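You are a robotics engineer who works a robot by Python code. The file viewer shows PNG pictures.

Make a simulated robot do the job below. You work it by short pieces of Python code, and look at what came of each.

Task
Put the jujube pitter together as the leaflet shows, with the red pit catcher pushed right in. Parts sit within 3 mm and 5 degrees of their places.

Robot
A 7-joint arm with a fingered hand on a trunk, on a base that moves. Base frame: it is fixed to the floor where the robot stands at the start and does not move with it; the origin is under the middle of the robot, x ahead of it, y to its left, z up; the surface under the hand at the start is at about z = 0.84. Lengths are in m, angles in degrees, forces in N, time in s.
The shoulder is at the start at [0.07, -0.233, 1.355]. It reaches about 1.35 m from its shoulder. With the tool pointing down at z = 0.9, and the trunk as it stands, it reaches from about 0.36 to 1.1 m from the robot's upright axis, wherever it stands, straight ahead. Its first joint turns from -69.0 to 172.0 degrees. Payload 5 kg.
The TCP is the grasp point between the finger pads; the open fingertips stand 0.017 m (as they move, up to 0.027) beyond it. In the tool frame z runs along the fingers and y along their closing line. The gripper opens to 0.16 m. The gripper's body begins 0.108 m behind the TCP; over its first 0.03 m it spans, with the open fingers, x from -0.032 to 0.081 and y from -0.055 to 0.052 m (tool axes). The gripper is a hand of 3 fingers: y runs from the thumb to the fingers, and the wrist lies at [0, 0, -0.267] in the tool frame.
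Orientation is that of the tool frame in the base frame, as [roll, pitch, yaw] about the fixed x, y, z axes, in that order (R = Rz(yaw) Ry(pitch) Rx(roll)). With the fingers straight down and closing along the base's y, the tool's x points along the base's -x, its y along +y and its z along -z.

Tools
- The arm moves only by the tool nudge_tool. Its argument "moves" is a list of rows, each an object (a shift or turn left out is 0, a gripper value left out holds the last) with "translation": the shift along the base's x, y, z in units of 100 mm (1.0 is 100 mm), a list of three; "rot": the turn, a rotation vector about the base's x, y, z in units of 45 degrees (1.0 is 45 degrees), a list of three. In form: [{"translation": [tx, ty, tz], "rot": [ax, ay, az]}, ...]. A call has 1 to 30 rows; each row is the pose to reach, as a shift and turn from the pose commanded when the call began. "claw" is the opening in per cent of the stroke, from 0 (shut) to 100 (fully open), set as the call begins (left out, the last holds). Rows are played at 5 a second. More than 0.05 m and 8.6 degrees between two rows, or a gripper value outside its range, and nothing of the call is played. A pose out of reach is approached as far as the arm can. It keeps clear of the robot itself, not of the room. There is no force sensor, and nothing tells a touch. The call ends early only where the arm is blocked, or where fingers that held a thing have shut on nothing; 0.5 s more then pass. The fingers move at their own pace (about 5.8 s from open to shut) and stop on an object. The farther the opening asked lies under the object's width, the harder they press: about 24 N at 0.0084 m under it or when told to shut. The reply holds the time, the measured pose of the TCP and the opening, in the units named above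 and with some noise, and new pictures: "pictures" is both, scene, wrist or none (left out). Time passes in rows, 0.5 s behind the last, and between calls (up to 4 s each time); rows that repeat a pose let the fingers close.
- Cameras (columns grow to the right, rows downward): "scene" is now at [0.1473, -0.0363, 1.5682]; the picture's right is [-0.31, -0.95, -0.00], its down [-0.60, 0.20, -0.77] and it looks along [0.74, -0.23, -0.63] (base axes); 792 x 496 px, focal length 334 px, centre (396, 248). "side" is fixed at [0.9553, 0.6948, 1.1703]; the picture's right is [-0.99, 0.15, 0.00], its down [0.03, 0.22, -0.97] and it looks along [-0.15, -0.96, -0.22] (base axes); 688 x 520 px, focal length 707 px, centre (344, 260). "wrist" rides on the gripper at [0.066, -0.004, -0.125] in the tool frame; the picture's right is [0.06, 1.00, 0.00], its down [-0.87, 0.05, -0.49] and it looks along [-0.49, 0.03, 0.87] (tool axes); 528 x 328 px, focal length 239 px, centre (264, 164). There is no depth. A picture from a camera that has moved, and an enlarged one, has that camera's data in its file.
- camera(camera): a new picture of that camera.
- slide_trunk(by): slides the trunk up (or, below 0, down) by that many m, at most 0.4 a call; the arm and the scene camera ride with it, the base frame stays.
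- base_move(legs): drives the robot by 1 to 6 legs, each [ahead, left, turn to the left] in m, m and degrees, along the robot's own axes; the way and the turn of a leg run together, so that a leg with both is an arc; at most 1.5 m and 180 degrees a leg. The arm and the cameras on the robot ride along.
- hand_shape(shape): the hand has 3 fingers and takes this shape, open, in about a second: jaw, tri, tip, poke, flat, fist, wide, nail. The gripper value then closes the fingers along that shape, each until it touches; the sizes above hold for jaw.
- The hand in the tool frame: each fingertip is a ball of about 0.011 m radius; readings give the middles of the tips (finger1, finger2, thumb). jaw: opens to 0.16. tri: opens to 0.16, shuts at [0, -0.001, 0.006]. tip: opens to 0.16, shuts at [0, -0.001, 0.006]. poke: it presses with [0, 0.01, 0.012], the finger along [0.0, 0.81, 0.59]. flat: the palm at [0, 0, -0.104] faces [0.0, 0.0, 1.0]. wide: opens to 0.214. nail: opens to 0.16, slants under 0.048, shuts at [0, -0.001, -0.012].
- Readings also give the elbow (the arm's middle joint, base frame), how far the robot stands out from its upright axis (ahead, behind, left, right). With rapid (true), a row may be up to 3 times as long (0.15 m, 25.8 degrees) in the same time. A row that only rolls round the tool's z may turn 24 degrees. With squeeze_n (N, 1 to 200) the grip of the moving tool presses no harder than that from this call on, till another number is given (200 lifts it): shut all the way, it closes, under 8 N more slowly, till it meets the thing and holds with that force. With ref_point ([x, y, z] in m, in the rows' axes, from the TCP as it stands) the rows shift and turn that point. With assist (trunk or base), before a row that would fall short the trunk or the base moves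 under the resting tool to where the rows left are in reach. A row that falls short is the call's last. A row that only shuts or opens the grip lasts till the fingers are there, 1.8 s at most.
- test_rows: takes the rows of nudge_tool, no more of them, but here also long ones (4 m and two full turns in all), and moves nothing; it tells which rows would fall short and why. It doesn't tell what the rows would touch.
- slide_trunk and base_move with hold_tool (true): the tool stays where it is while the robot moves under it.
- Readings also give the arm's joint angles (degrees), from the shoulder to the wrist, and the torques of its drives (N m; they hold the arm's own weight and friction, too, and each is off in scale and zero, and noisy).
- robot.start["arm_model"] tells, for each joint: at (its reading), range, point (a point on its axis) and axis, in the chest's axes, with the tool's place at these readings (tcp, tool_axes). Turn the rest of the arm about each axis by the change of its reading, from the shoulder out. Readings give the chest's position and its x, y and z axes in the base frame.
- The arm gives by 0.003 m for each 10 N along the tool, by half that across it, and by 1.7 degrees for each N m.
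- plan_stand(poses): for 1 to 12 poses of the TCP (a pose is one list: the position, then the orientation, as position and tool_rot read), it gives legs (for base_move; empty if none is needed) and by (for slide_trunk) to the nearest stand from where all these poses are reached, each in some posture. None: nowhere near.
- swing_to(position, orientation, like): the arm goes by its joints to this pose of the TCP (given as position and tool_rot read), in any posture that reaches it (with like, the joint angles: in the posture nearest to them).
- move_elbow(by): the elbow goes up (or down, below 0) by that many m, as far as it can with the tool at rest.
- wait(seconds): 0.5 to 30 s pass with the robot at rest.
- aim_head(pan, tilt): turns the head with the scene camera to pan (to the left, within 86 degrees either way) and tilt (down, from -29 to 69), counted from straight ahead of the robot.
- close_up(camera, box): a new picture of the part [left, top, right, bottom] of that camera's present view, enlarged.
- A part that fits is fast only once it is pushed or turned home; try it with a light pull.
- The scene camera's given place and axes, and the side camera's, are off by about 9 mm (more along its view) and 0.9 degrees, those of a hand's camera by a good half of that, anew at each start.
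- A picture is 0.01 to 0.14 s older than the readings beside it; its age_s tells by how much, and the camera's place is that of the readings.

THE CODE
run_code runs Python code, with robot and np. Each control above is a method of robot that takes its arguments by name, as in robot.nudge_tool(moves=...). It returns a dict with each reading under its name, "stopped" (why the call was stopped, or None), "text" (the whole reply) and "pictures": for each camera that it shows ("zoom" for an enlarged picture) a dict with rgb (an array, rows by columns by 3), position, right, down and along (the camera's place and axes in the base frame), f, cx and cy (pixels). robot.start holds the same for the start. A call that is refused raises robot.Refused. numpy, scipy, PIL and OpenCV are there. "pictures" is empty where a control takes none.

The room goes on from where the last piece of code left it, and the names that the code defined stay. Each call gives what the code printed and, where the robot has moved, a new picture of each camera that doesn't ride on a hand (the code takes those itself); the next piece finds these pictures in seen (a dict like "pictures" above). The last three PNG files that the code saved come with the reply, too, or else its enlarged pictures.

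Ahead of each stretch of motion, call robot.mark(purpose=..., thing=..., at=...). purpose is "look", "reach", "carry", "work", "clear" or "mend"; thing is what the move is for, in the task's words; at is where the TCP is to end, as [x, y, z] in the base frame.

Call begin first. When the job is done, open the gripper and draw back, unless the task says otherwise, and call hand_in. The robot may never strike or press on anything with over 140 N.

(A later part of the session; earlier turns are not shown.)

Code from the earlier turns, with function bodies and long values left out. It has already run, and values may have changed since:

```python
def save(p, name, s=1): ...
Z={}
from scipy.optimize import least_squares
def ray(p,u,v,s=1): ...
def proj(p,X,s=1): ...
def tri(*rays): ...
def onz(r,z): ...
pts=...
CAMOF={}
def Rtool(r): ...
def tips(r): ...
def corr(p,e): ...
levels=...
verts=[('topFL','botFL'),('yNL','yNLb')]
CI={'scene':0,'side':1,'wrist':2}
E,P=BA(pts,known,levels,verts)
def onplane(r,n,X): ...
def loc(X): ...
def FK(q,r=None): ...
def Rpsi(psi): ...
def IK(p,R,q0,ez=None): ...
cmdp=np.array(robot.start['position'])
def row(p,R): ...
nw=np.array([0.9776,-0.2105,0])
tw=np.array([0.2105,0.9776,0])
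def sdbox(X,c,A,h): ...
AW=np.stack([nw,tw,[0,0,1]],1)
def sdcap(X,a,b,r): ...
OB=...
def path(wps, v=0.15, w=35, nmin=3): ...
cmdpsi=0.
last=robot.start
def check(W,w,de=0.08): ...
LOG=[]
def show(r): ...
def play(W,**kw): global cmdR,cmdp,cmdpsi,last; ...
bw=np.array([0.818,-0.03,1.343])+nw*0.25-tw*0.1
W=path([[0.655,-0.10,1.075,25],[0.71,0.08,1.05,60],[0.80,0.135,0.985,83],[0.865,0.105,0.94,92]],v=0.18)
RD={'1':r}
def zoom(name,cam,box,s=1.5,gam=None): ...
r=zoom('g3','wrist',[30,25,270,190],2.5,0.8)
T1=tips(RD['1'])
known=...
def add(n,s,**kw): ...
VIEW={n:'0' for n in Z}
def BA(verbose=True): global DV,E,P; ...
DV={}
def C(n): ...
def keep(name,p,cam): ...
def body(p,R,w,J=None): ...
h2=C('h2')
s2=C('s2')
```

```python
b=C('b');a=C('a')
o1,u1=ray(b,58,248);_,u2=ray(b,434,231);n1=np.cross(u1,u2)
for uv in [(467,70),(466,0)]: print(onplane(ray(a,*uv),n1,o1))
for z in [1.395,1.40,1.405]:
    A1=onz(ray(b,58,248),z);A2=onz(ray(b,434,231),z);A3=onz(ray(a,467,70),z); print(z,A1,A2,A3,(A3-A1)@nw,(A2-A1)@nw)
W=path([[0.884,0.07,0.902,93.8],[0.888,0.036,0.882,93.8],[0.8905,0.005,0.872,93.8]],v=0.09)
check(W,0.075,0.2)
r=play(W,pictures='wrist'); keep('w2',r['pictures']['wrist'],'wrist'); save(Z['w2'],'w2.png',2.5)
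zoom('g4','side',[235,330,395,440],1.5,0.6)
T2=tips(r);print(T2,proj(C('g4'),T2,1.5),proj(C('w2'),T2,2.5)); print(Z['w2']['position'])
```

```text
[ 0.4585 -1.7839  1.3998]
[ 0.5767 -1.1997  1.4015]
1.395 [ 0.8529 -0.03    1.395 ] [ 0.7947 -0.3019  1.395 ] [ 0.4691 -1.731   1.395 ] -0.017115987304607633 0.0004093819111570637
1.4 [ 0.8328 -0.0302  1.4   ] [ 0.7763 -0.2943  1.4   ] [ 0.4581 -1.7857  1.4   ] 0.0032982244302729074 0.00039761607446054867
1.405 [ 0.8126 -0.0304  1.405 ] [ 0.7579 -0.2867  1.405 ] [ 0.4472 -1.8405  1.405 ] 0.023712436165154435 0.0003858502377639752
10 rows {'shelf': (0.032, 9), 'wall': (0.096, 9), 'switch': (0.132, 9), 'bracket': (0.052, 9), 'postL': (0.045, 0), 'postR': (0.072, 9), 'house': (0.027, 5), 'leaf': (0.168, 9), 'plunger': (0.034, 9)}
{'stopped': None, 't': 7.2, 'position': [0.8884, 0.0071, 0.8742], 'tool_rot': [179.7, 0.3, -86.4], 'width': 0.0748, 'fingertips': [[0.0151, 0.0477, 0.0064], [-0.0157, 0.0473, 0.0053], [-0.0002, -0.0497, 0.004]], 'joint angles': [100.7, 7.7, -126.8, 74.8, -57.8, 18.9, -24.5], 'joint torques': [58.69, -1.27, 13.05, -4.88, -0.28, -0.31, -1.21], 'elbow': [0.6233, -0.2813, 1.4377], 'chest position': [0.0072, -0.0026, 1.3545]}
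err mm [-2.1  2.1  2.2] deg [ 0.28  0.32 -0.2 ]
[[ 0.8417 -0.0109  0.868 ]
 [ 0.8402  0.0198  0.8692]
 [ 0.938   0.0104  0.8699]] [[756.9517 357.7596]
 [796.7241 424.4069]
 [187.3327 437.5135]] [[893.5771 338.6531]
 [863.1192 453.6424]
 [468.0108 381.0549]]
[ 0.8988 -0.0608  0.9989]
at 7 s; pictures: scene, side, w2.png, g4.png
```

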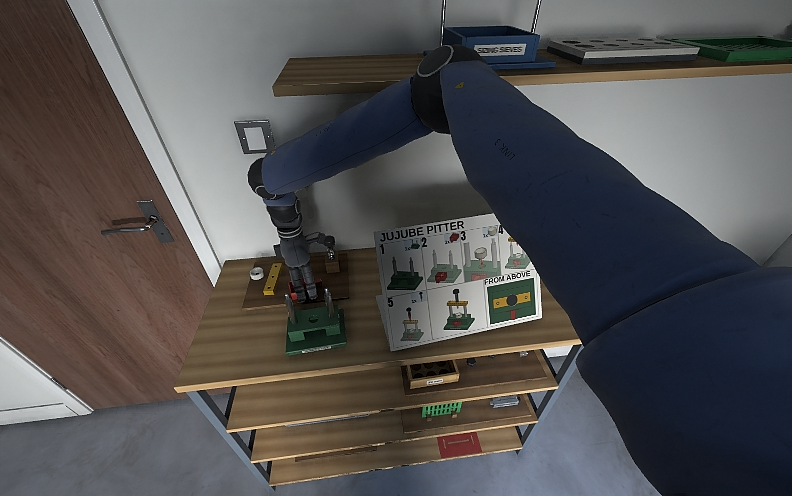

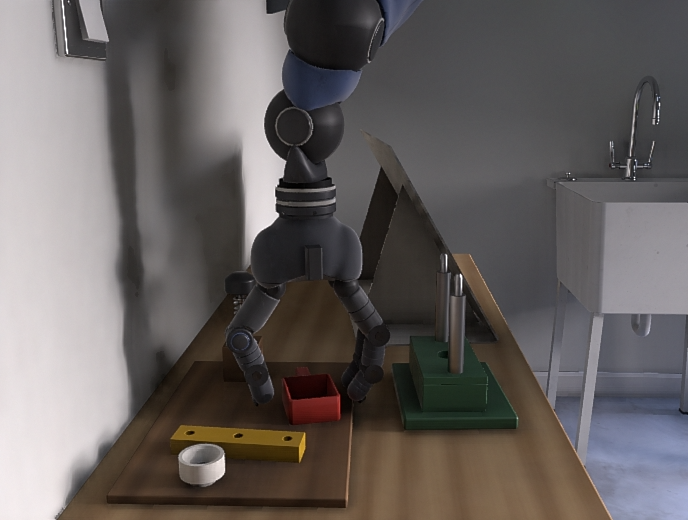

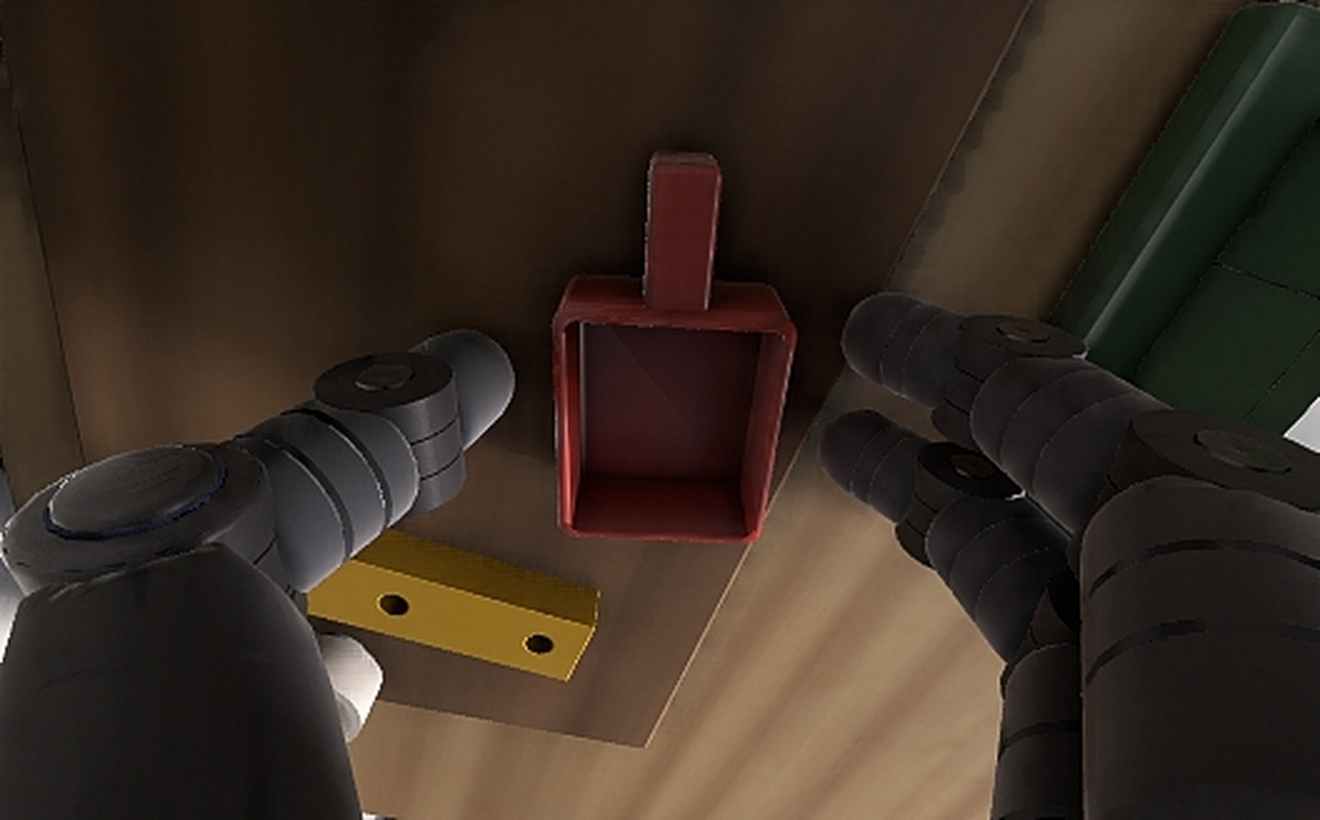

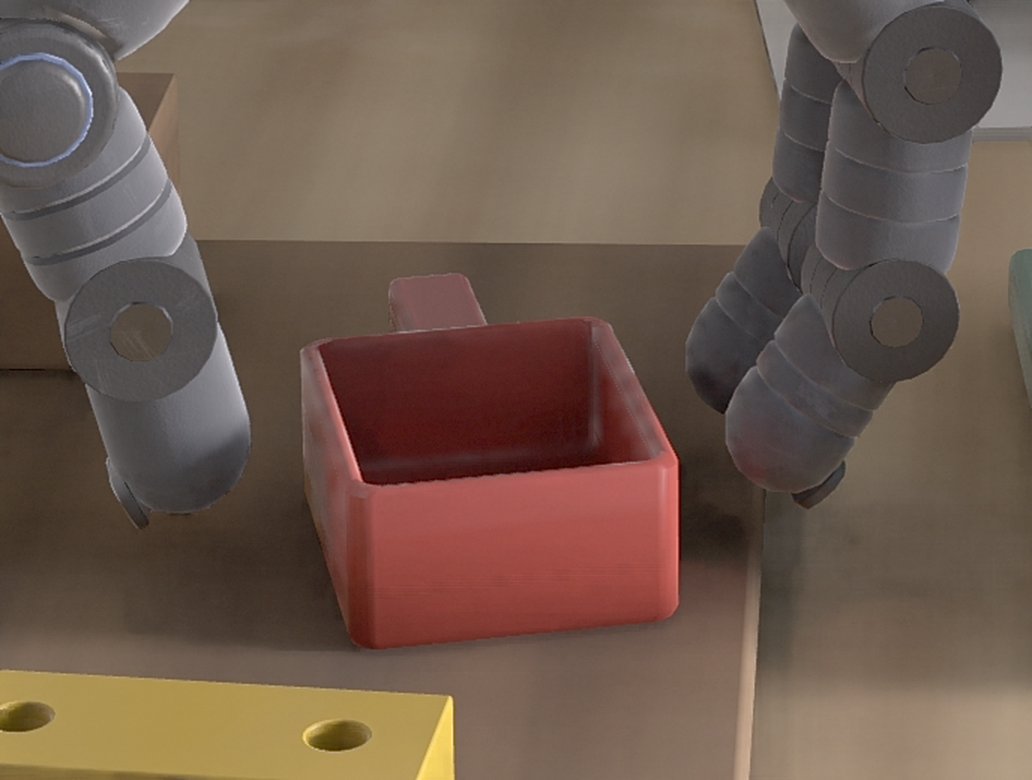

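```python
add('w2',2.5,y2=(392.5,604),y3=(538,643.5),yNL=(569,681),yNR=(595,628),brdNL=(648,747))
known+=[('g4',748,354,1.5,T2[0]),('g4',790,426,1.5,T2[1]),('g4',177,440,1.5,T2[2])]
r=play([[*cmdp[:2],cmdp[2]-0.001,cmdpsi]]*2+[[*cmdp[:2],cmdp[2]-0.001,cmdpsi]]*5,claw=0,squeeze_n=12,pictures='wrist')
keep('w3',r['pictures']['wrist'],'wrist'); save(Z['w3'],'w3.png',2.5)
zoom('g5','side',[235,330,395,440],1.5,0.6)
```

```text
{'stopped': None, 't': 9.0, 'position': [0.8896, 0.0068, 0.8735], 'tool_rot': [179.7, 0.3, -86.4], 'width': 0.0489, 'fingertips': [[0.0153, 0.0338, 0.0066], [-0.0157, 0.0342, 0.0057], [0.0003, -0.0351, 0.0045]], 'joint angles': [100.6, 7.7, -126.8, 74.8, -57.8, 18.9, -24.4], 'joint torques': [58.58, -0.45, 12.96, -4.72, -0.2, -0.48, -1.13], 'elbow': [0.6247, -0.2788, 1.4341], 'chest position': [0.0072, -0.0025, 1.3545]}
err mm [-0.9  1.8  2.5] deg [ 0.28  0.32 -0.2 ]
at 9 s; pictures: scene, side, w3.png, g5.png
```

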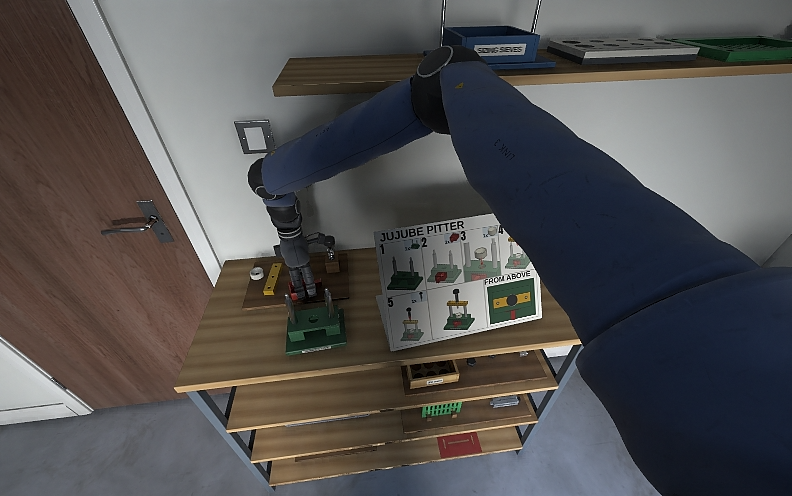

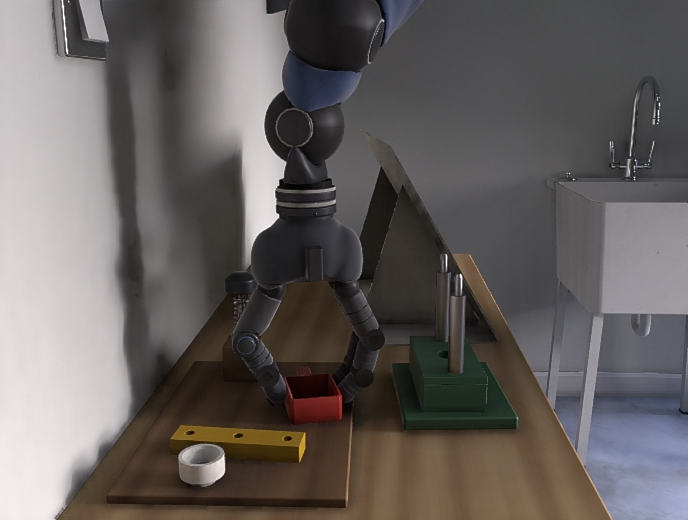

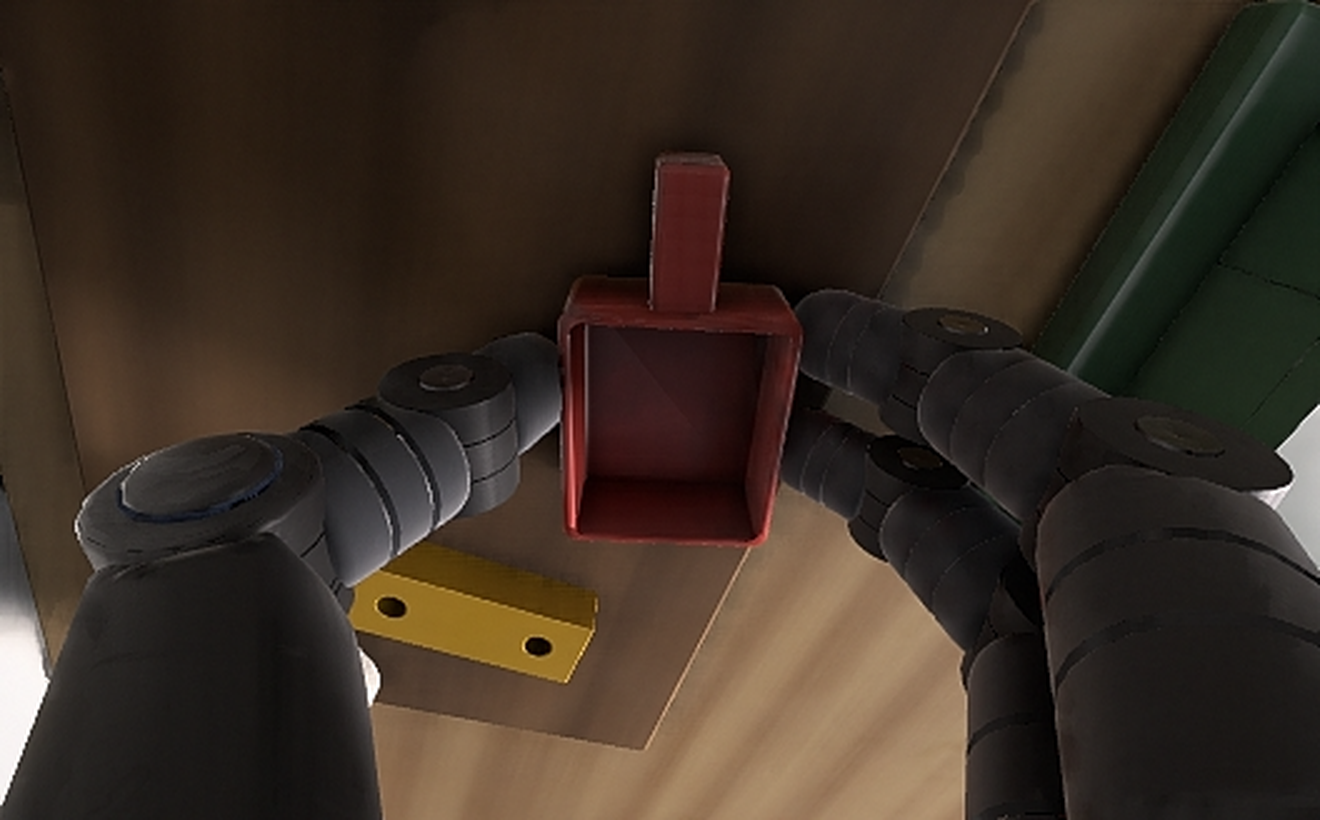

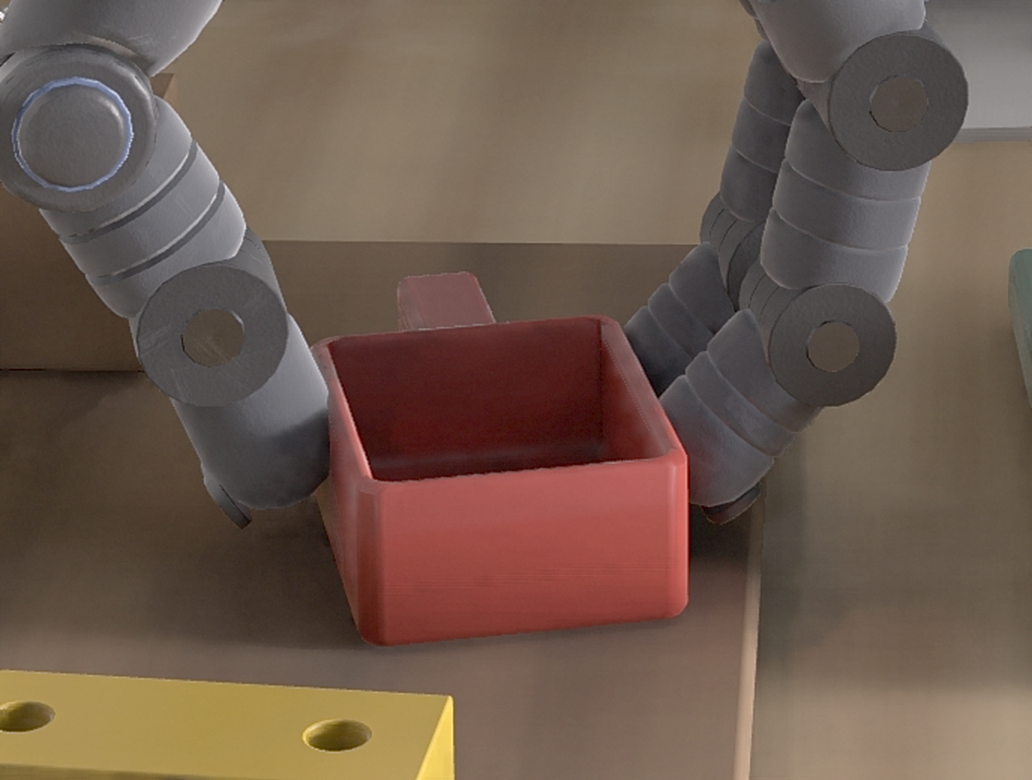

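```python
cmdp=cmdp+np.array([-0.0012,0.0016,0.0018])
BA(False)
B0=(P['pinL']+P['pinR'])/2; ey=P['pinL']-P['pinR'];ey[2]=0;ey/=np.linalg.norm(ey);ex=np.array([ey[1],-ey[0],0]); yawB=np.degrees(np.arctan2(ex[1],ex[0])); print(B0,yawB,P['botFL'],P['brdNL'])
OB['shelf']=lambda X:sdbox(X,np.array([0.830,-0.03,1.408])+nw*0.125-tw*0.4,AW,np.array([0.125,0.4,0.01]))
def BL(x,y,z): return np.array([*(B0+ex*x+ey*y)[:2],z])
HELD=np.zeros((0,4))
def check(W,w,de=0.08):
    q=np.array(last['joint angles']); out={}
    ws=np.broadcast_to(w,len(W))
    for i,x in enumerate(W):
        R=Rpsi(x[3]);q,e,J=IK(x[:3],R,q,x[2]+0.40+de); S=body(x[:3],R,ws[i],J)
        S=np.r_[S,np.c_[x[:3]+HELD[:,:3]@R.T,HELD[:,3]]]
        for k,f in OB.items():
            d=(f(S[:,:3])-S[:,3]).min()
            if k not in out or d<out[k][0]: out[k]=(round(float(d),3),i)
    D=np.diff(np.r_[[[*cmdp,cmdpsi]],W],axis=0)
    print(len(W),'rows',out,'step',np.linalg.norm(D[:,:3],axis=1).max().round(3),np.abs(D[:,3]).max().round(1)); return min(v[0] for v in out.values())
HELD=np.array([[x,y,0.025,0] for x in [-0.041,-0.01,0.022] for y in [-0.026,0,0.026]]+[[0.05,0,0.025,0]])
W=path([[0.887,0.022,0.897,93],[0.855,0.11,0.915,78],[0.755,0.175,0.918,48],[0.655,0.12,0.905,14],[*BL(-0.096,0.035,0.89),yawB+2],[*BL(-0.082,0,0.8845),yawB]],v=0.15)
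m=check(W,0.05,0.16)
if m>0.008:
    robot.mark(purpose='carry',thing='red pit catcher',at=BL(-0.06,0,0.882).tolist())
    r=play(W,pictures='wrist'); keep('w4',r['pictures']['wrist'],'wrist'); save(Z['w4'],'w4.png',2.5)
    zoom('g6','side',[440,325,570,435],1.5,0.6)
    zoom('g7','scene',[265,295,365,370],1.5,0.6)
```

```text
[ 0.7373 -0.0033  0.9955] -7.587613585016819 [0.7156 0.0617 0.8562] [0.8774 0.1842 0.848 ]
20 rows {'shelf': (0.034, 1), 'wall': (0.103, 0), 'switch': (0.129, 1), 'bracket': (0.047, 1), 'postL': (0.035, 12), 'postR': (0.046, 19), 'house': (0.011, 19), 'leaf': (0.099, 19), 'plunger': (0.041, 0)} step 0.033 8.2
{'stopped': None, 't': 13.4, 'position': [0.6555, 0.008, 0.8824], 'tool_rot': [180.0, -0.2, 172.5], 'width': 0.0489, 'fingertips': [[0.0153, 0.0338, 0.0066], [-0.0157, 0.0342, 0.0057], [0.0003, -0.0351, 0.0045]], 'joint angles': [97.7, 18.6, -114.0, 109.6, -67.5, -0.2, 96.9], 'joint torques': [50.0, -2.15, 15.55, 0.23, -0.34, -0.3, -1.19], 'elbow': [0.6089, -0.3802, 1.4119], 'chest position': [0.0066, -0.0026, 1.3534]}
err mm [-0.5  0.5 -2.1] deg [0.03 0.2  0.09]
at 13 s; pictures: scene, side, w4.png, g6.png, g7.png
```

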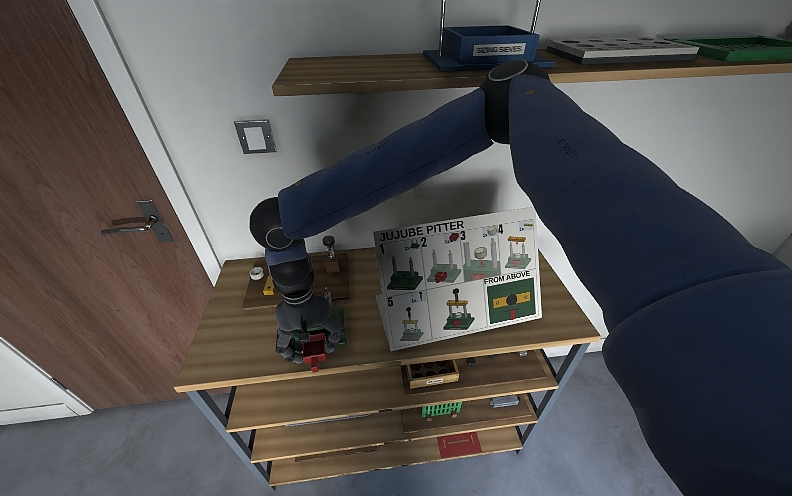

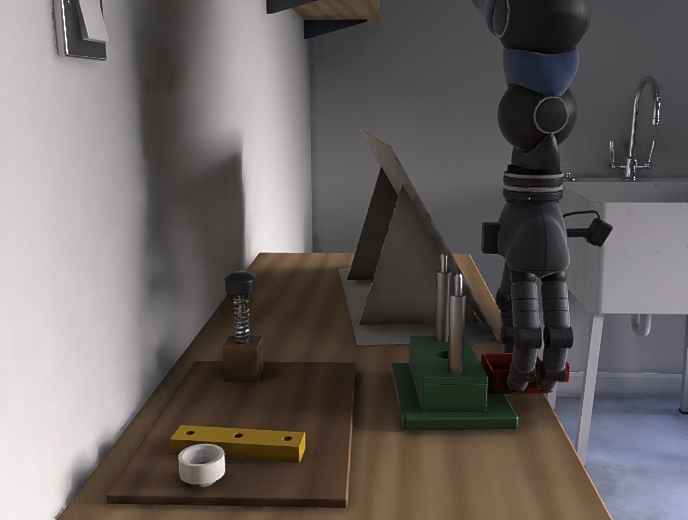

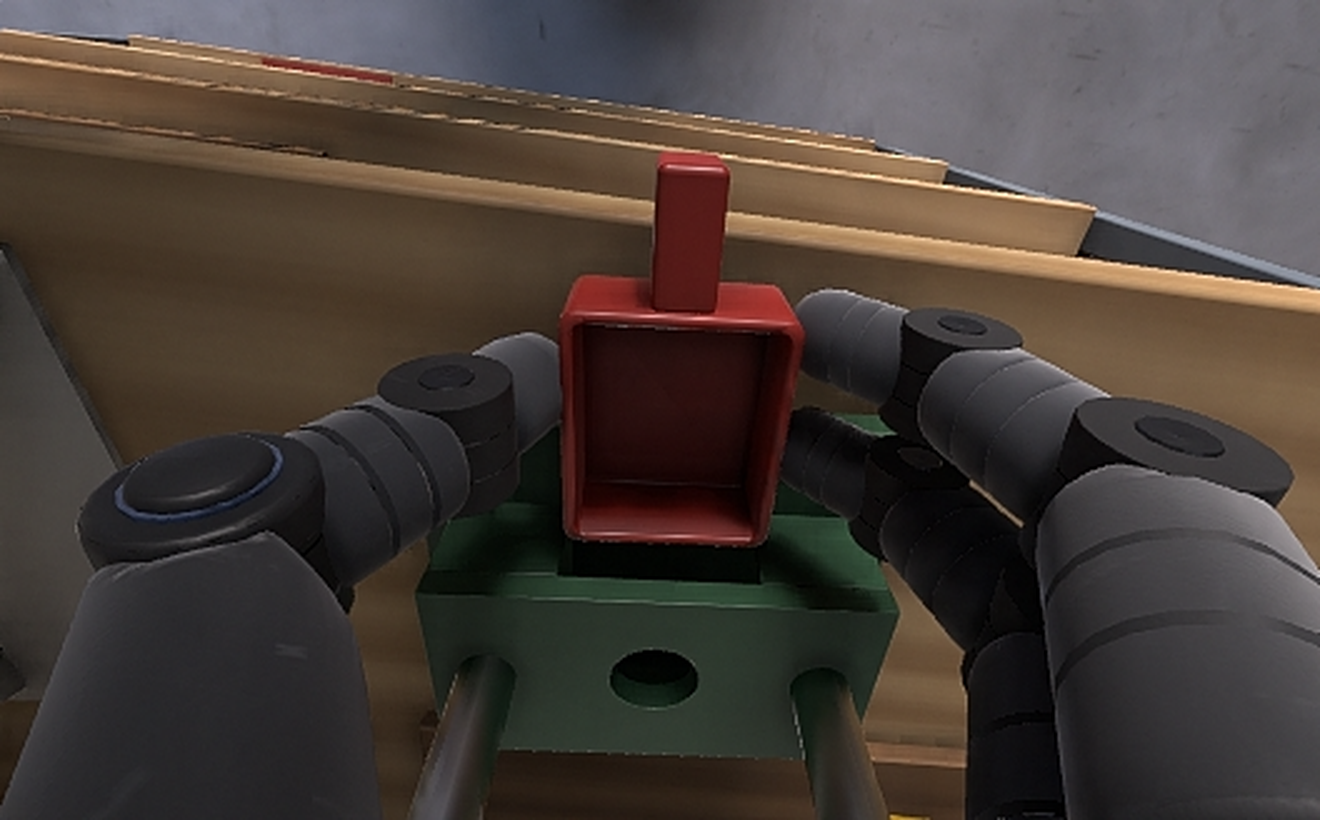

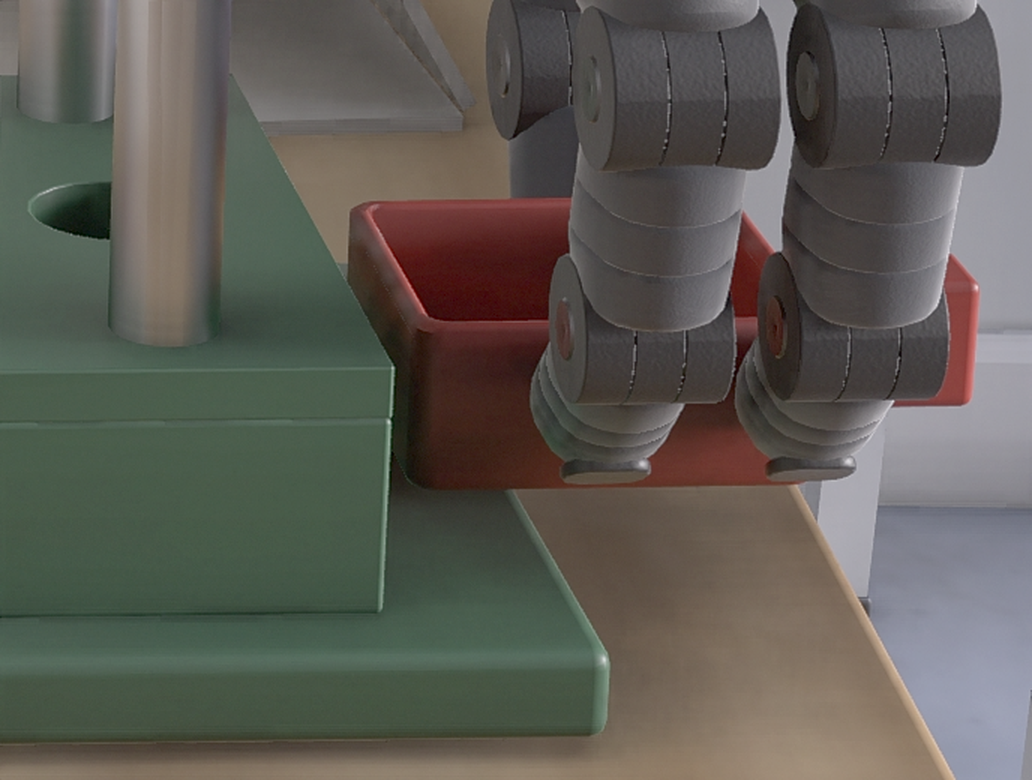

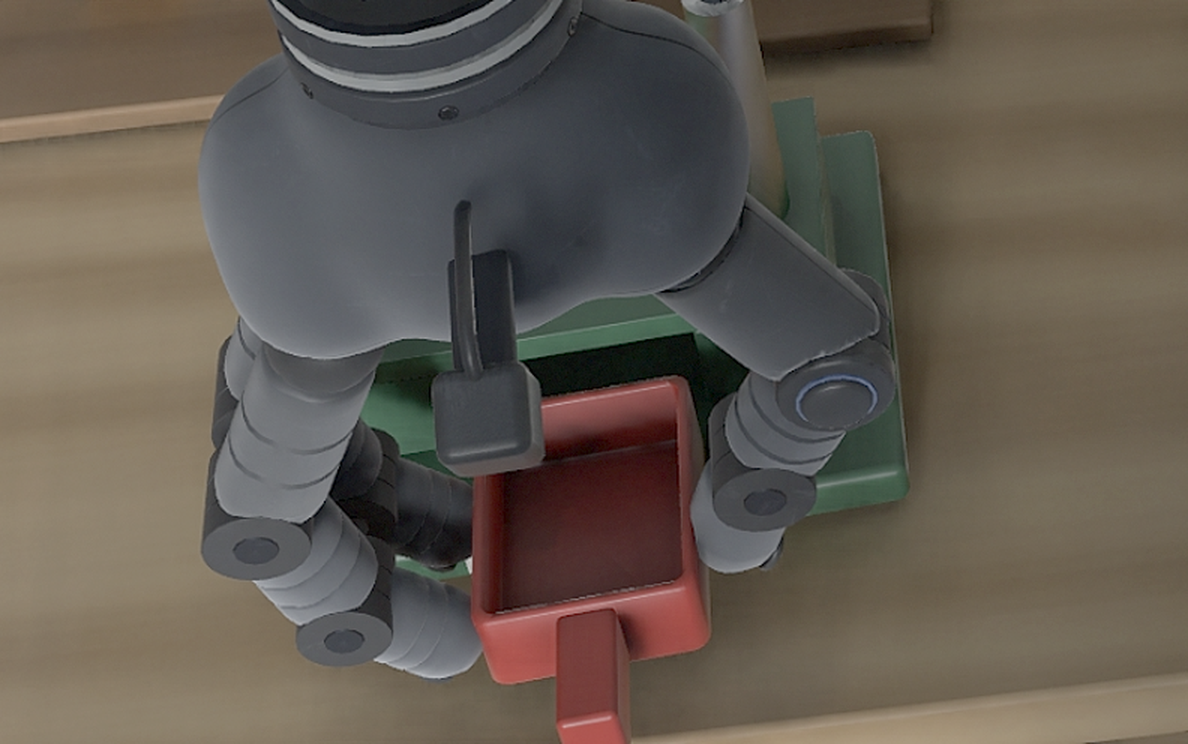

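```python
add('w4',2.5,hole=(654,679),topFL=(899,612),topFR=(416,593),opTL=(761,584),opTR=(558,575))
add('h1',1.5,topFR=(791,421),opTL=(469,494),opTR=(669,460))
add('g6',1.5,topFL=(393,364),botFL=(383,610),topFR=(231,73))
add('g7',1.5,topBR=(814,97),opTR=(693,332))
levels[1].append('topFR'); levels.append(['opTL','opTR'])
add('w4',2.5,dBR=(568,537),dBL=(764,544),dFR=(562,319),dFL=(800,329))
add('g6',1.5,dBR=(357,204),dBL=(421,322))
add('g7',1.5,dBR=(685,379),dFR=(693,581),dFL=(476,620))
BA()
B0=(P['pinL']+P['pinR'])/2
for k in ['opTL','opTR','topFL','topFR','botFL','dBR','dBL','dFR','dFL']: print(k,loc(P[k]))
for uv in [(440,489),(720,487),(450,320),(545,320)]: print(loc(onplane(ray(C('g6'),*uv,1.5),ey,BL(0,0.0255,0))))
zoom('g8','wrist',[200,170,330,250],2.5,0.5);
```

```text
cost 42.50386932818978
[[-1.62 -4.13  6.03 -0.03  0.48  1.02]
 [-0.25 -2.24  0.07 -0.5  -0.12  0.36]
 [-2.72 -1.19  4.76 -0.05 -0.16  0.41]]
{('scene', '0'): [-0.1, -0.0, -0.1], ('scene', '1'): [0.1, -0.0, 0.0], ('scene', '4'): [-0.0, -0.0, 0.1], ('wrist', '1'): [-0.0, 0.6, 0.1], ('wrist', '2'): [0.1, -0.1, 0.5], ('wrist', '4'): [-0.1, -0.5, -0.5]}
pinL [0.7438 0.042  0.9954] [0.1, 0.1, 0.1]
pinR [ 0.7316 -0.049   0.9955] [0.1, 0.1]
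hole [ 0.7385 -0.0038  0.8933] [0.3, 0.7, 0.3]
topFL [0.7161 0.0612 0.8935] [0.1, 0.3, 0.2, 0.4]
topBR [ 0.7637 -0.0697  0.8934] [0.1, 0.1, 0.2]
botFL [0.7161 0.0613 0.8562] [0.2, 0.2, 0.2]
y1 [1.0091 0.0782 0.865 ] [0.1, 0.1, 0.0, 0.0]
y2 [0.9649 0.0909 0.865 ] [0.2, 0.2, 0.1, 0.1, 0.3]
y3 [0.9207 0.1038 0.8649] [0.1, 0.1, 0.1, 0.3]
yNL [0.9108 0.1207 0.8651] [0.2, 0.2, 0.1, 0.4]
yNR [0.9034 0.0943 0.8649] [0.2, 0.2, 0.2, 0.1]
yFL [1.0258 0.0879 0.8649] [0.0, 0.1, 0.0]
yFR [1.0182 0.0613 0.865 ] [0.2, 0.1, 0.2]
yNLb [0.9109 0.1208 0.8493] [0.1, 0.1]
cup [0.9956 0.1361 0.8727] [0.4, 0.1, 0.4]
blkNL [ 0.942  -0.067   0.8911] [0.3, 0.3]
blkNR [ 0.9343 -0.1057  0.8911] [0.1, 0.1]
brdNL [0.8777 0.1834 0.8482] [0.9, 0.6, 0.1, 0.2]
brdNR [ 0.8228 -0.1098  0.8482] [0.2, 0.2]
brdFR [ 1.0174 -0.1469  0.8483] [0.0, 0.1]
hndF [ 0.9002 -0.043   0.8734] [0.2, 0.2]
hndN [ 0.8872 -0.0437  0.8731] [0.5, 0.5]
topFR [ 0.7001 -0.0609  0.8935] [0.2, 0.2, 0.2]
opTL [0.7114 0.027  0.8858] [0.2, 0.2]
opTR [ 0.7044 -0.0266  0.8857] [0.1, 0.1, 0.1]
dBR [ 0.6917 -0.0221  0.8849] [0.5, 0.2, 0.2]
dBL [0.6988 0.0275 0.8851] [0.4, 0.4]
dFR [ 0.6344 -0.0146  0.884 ] [0.1, 0.1]
dFL [0.6404 0.0349 0.8842] [0.1, 0.1]
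f2 0.2; f2 0.3; f2 0.5; f1 0.4; f1 0.9; g1 1.7; g1 0.4; g1 1.1; w1 0.3; w1 0.9; w1 1.4; g4 1.8; g4 1.1; g4 1.3; 
opTL [-0.0301  0.0268  0.8858]
opTR [-0.03   -0.0272  0.8857]
topFL [-0.0299  0.0613  0.8935]
topFR [-0.0297 -0.0618  0.8935]
botFL [-0.03    0.0614  0.8562]
dBR [-0.0431 -0.0245  0.8849]
dBL [-0.0426  0.0256  0.8851]
dFR [-0.1009 -0.0246  0.884 ]
dFL [-0.1015  0.0253  0.8842]
[-0.0463  0.0255  0.8585]
[-0.0885  0.0255  0.8582]
[-0.0467  0.0255  0.8855]
[-0.0609  0.0255  0.8853]
at 13 s; pictures: g8.png
```

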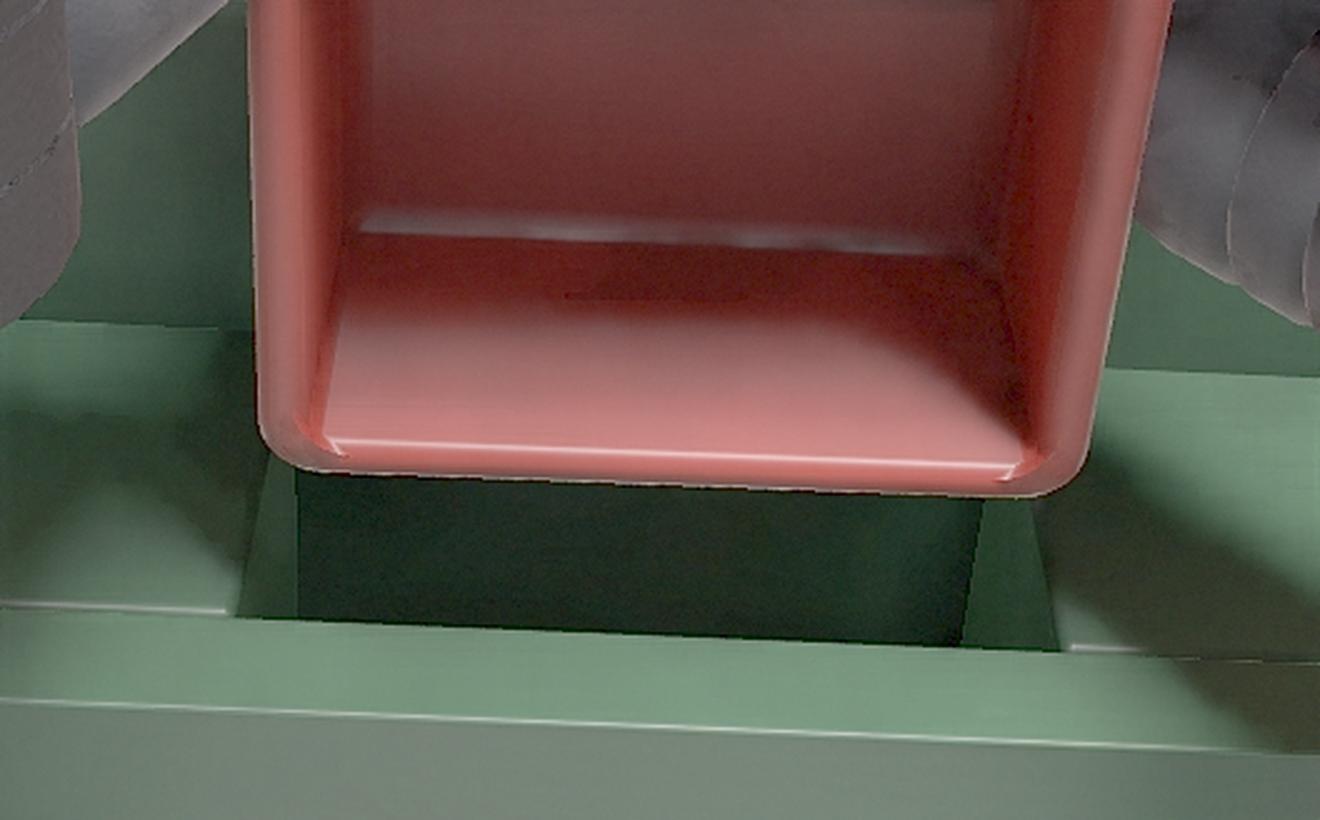

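```python
g=C('g8')
print([loc(onz(ray(g,*uv,2.5),z))[:2] for uv,z in [((258,420),0.884),((1091,440),0.884),((237,617),0.8857),((1060,651),0.8857)]])
def rel(dx,dy,dz,dpsi=0): return [*(cmdp+ex*dx+ey*dy+np.array([0,0,dz])),cmdpsi+dpsi]
W=path([rel(0.006,-0.0005,-0.0012),rel(0.022,-0.0005,-0.0014)],v=0.018)
r=play(W,pictures='wrist'); keep('w5',r['pictures']['wrist'],'wrist'); save(Z['w5'],'w5.png',2.5)
zoom('g9','side',[440,325,570,435],1.5,0.6);
```

```text
[array([-0.0448, -0.0256]), array([-0.0461,  0.0267]), array([-0.0296, -0.0271]), array([-0.0296,  0.0267])]
{'stopped': None, 't': 15.6, 'position': [0.6783, 0.0025, 0.8826], 'tool_rot': [-179.9, -0.2, 172.5], 'width': 0.0489, 'fingertips': [[0.0155, 0.0353, 0.0057], [-0.0157, 0.0342, 0.0057], [0.0003, -0.0351, 0.0045]], 'joint angles': [97.9, 18.6, -114.6, 106.9, -67.0, 0.9, 94.4], 'joint torques': [50.38, -1.92, 15.88, 0.32, -0.35, -0.46, -1.12], 'elbow': [0.6112, -0.3797, 1.4113], 'chest position': [0.0066, -0.0038, 1.3547]}
err mm [ 0.5 -1.6 -0.5] deg [-0.07  0.21  0.09]
at 16 s; pictures: scene, side, w5.png, g9.png
```

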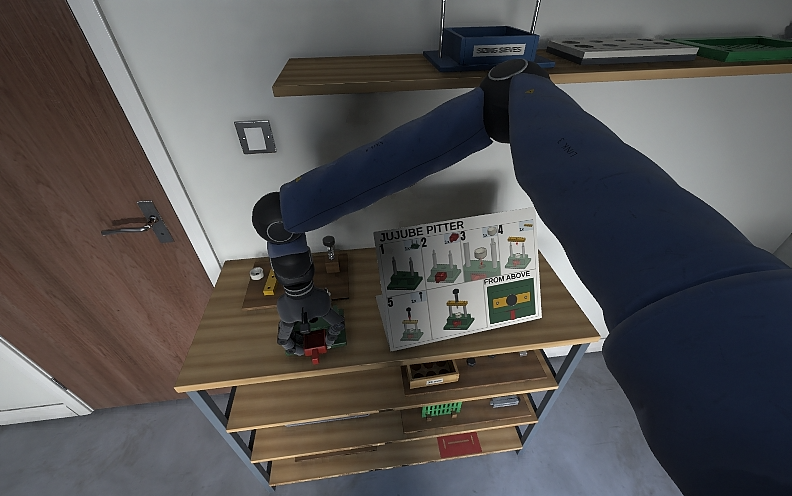

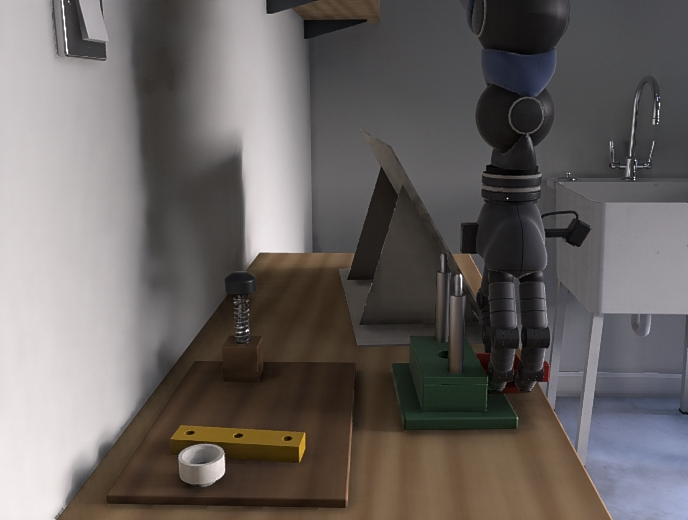

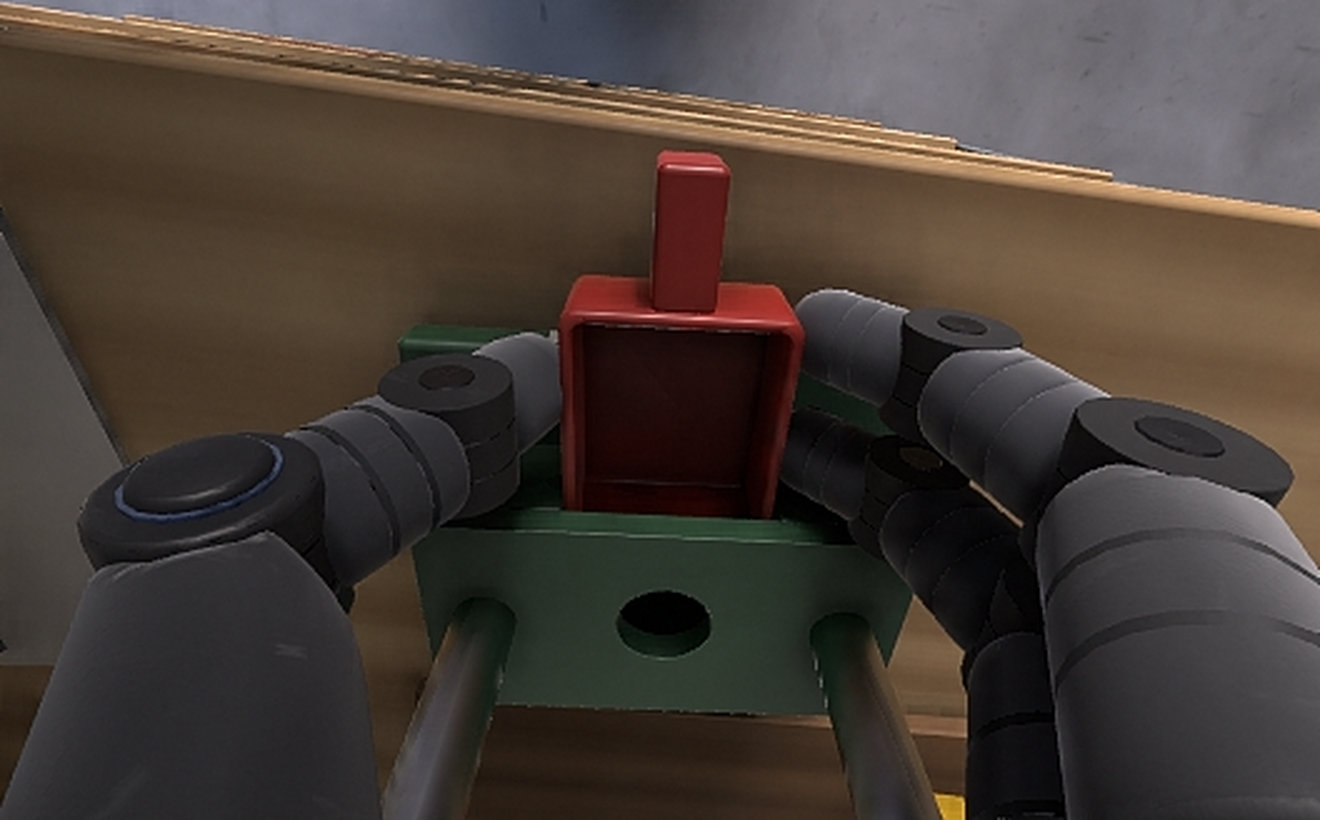

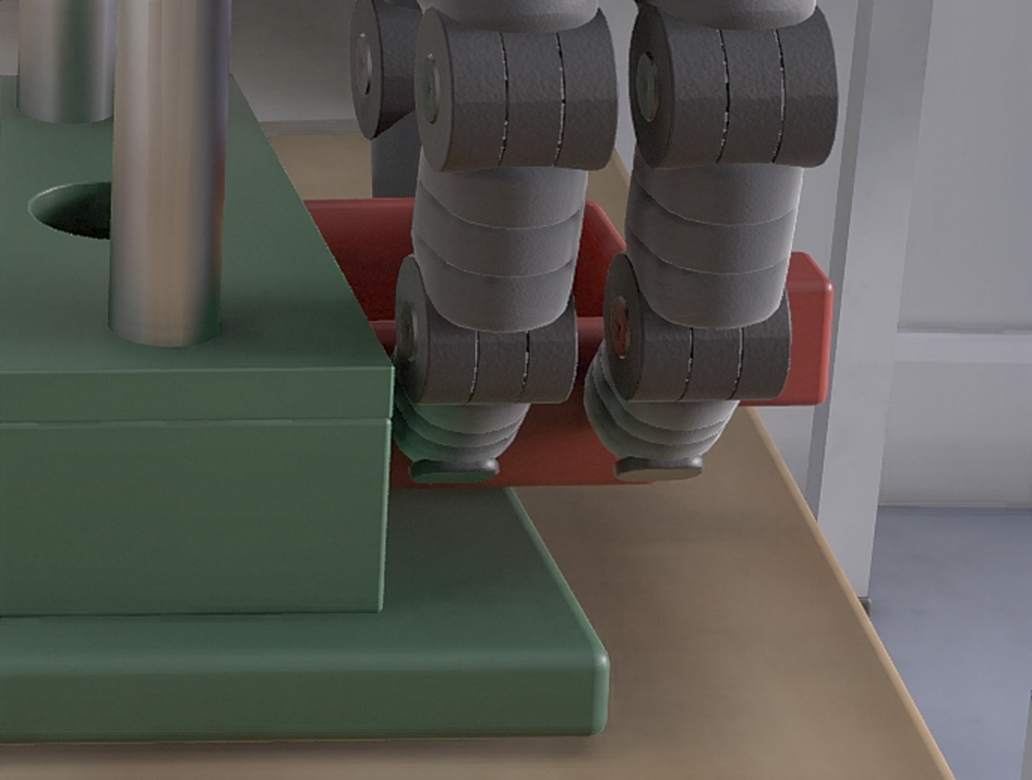

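```python
r=play([rel(0.0008,0,-0.0008),rel(0.0015,0,-0.0016)])
r=play([rel(0,0,0)]*2,claw=42,pictures='wrist'); keep('w6',r['pictures']['wrist'],'wrist'); save(Z['w6'],'w6.png',2.5)
zoom('g10','side',[440,325,570,435],1.5,0.6);
```

```text
{'stopped': None, 't': 16.1, 'position': [0.679, 0.0043, 0.8809], 'tool_rot': [-179.9, -0.2, 172.5], 'width': 0.0489, 'fingertips': [[0.0155, 0.0353, 0.0057], [-0.0157, 0.0342, 0.0057], [0.0003, -0.0351, 0.0045]], 'joint angles': [97.8, 18.5, -114.6, 106.6, -67.0, 0.8, 94.2], 'joint torques': [50.67, -1.99, 15.84, 0.2, -0.17, -0.28, -1.19], 'elbow': [0.6127, -0.3786, 1.4134], 'chest position': [0.0066, -0.0039, 1.3547]}
err mm [-0.3  0.4 -0.6] deg [-0.07  0.21  0.09]
{'stopped': None, 't': 17.5, 'position': [0.6789, 0.0044, 0.8811], 'tool_rot': [-179.9, -0.2, 172.5], 'width': 0.0666, 'fingertips': [[0.0152, 0.0444, 0.0057], [-0.0152, 0.0443, 0.0061], [0.0002, -0.0449, 0.005]], 'joint angles': [97.8, 18.5, -114.6, 106.7, -67.0, 0.8, 94.2], 'joint torques': [50.77, -1.81, 15.69, 0.39, -0.18, -0.41, -1.18], 'elbow': [0.6105, -0.3787, 1.4122], 'chest position': [0.0066, -0.0039, 1.3547]}
err mm [-0.4  0.5 -0.4] deg [-0.07  0.21  0.09]
at 18 s; pictures: scene, side, w6.png, g10.png
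```

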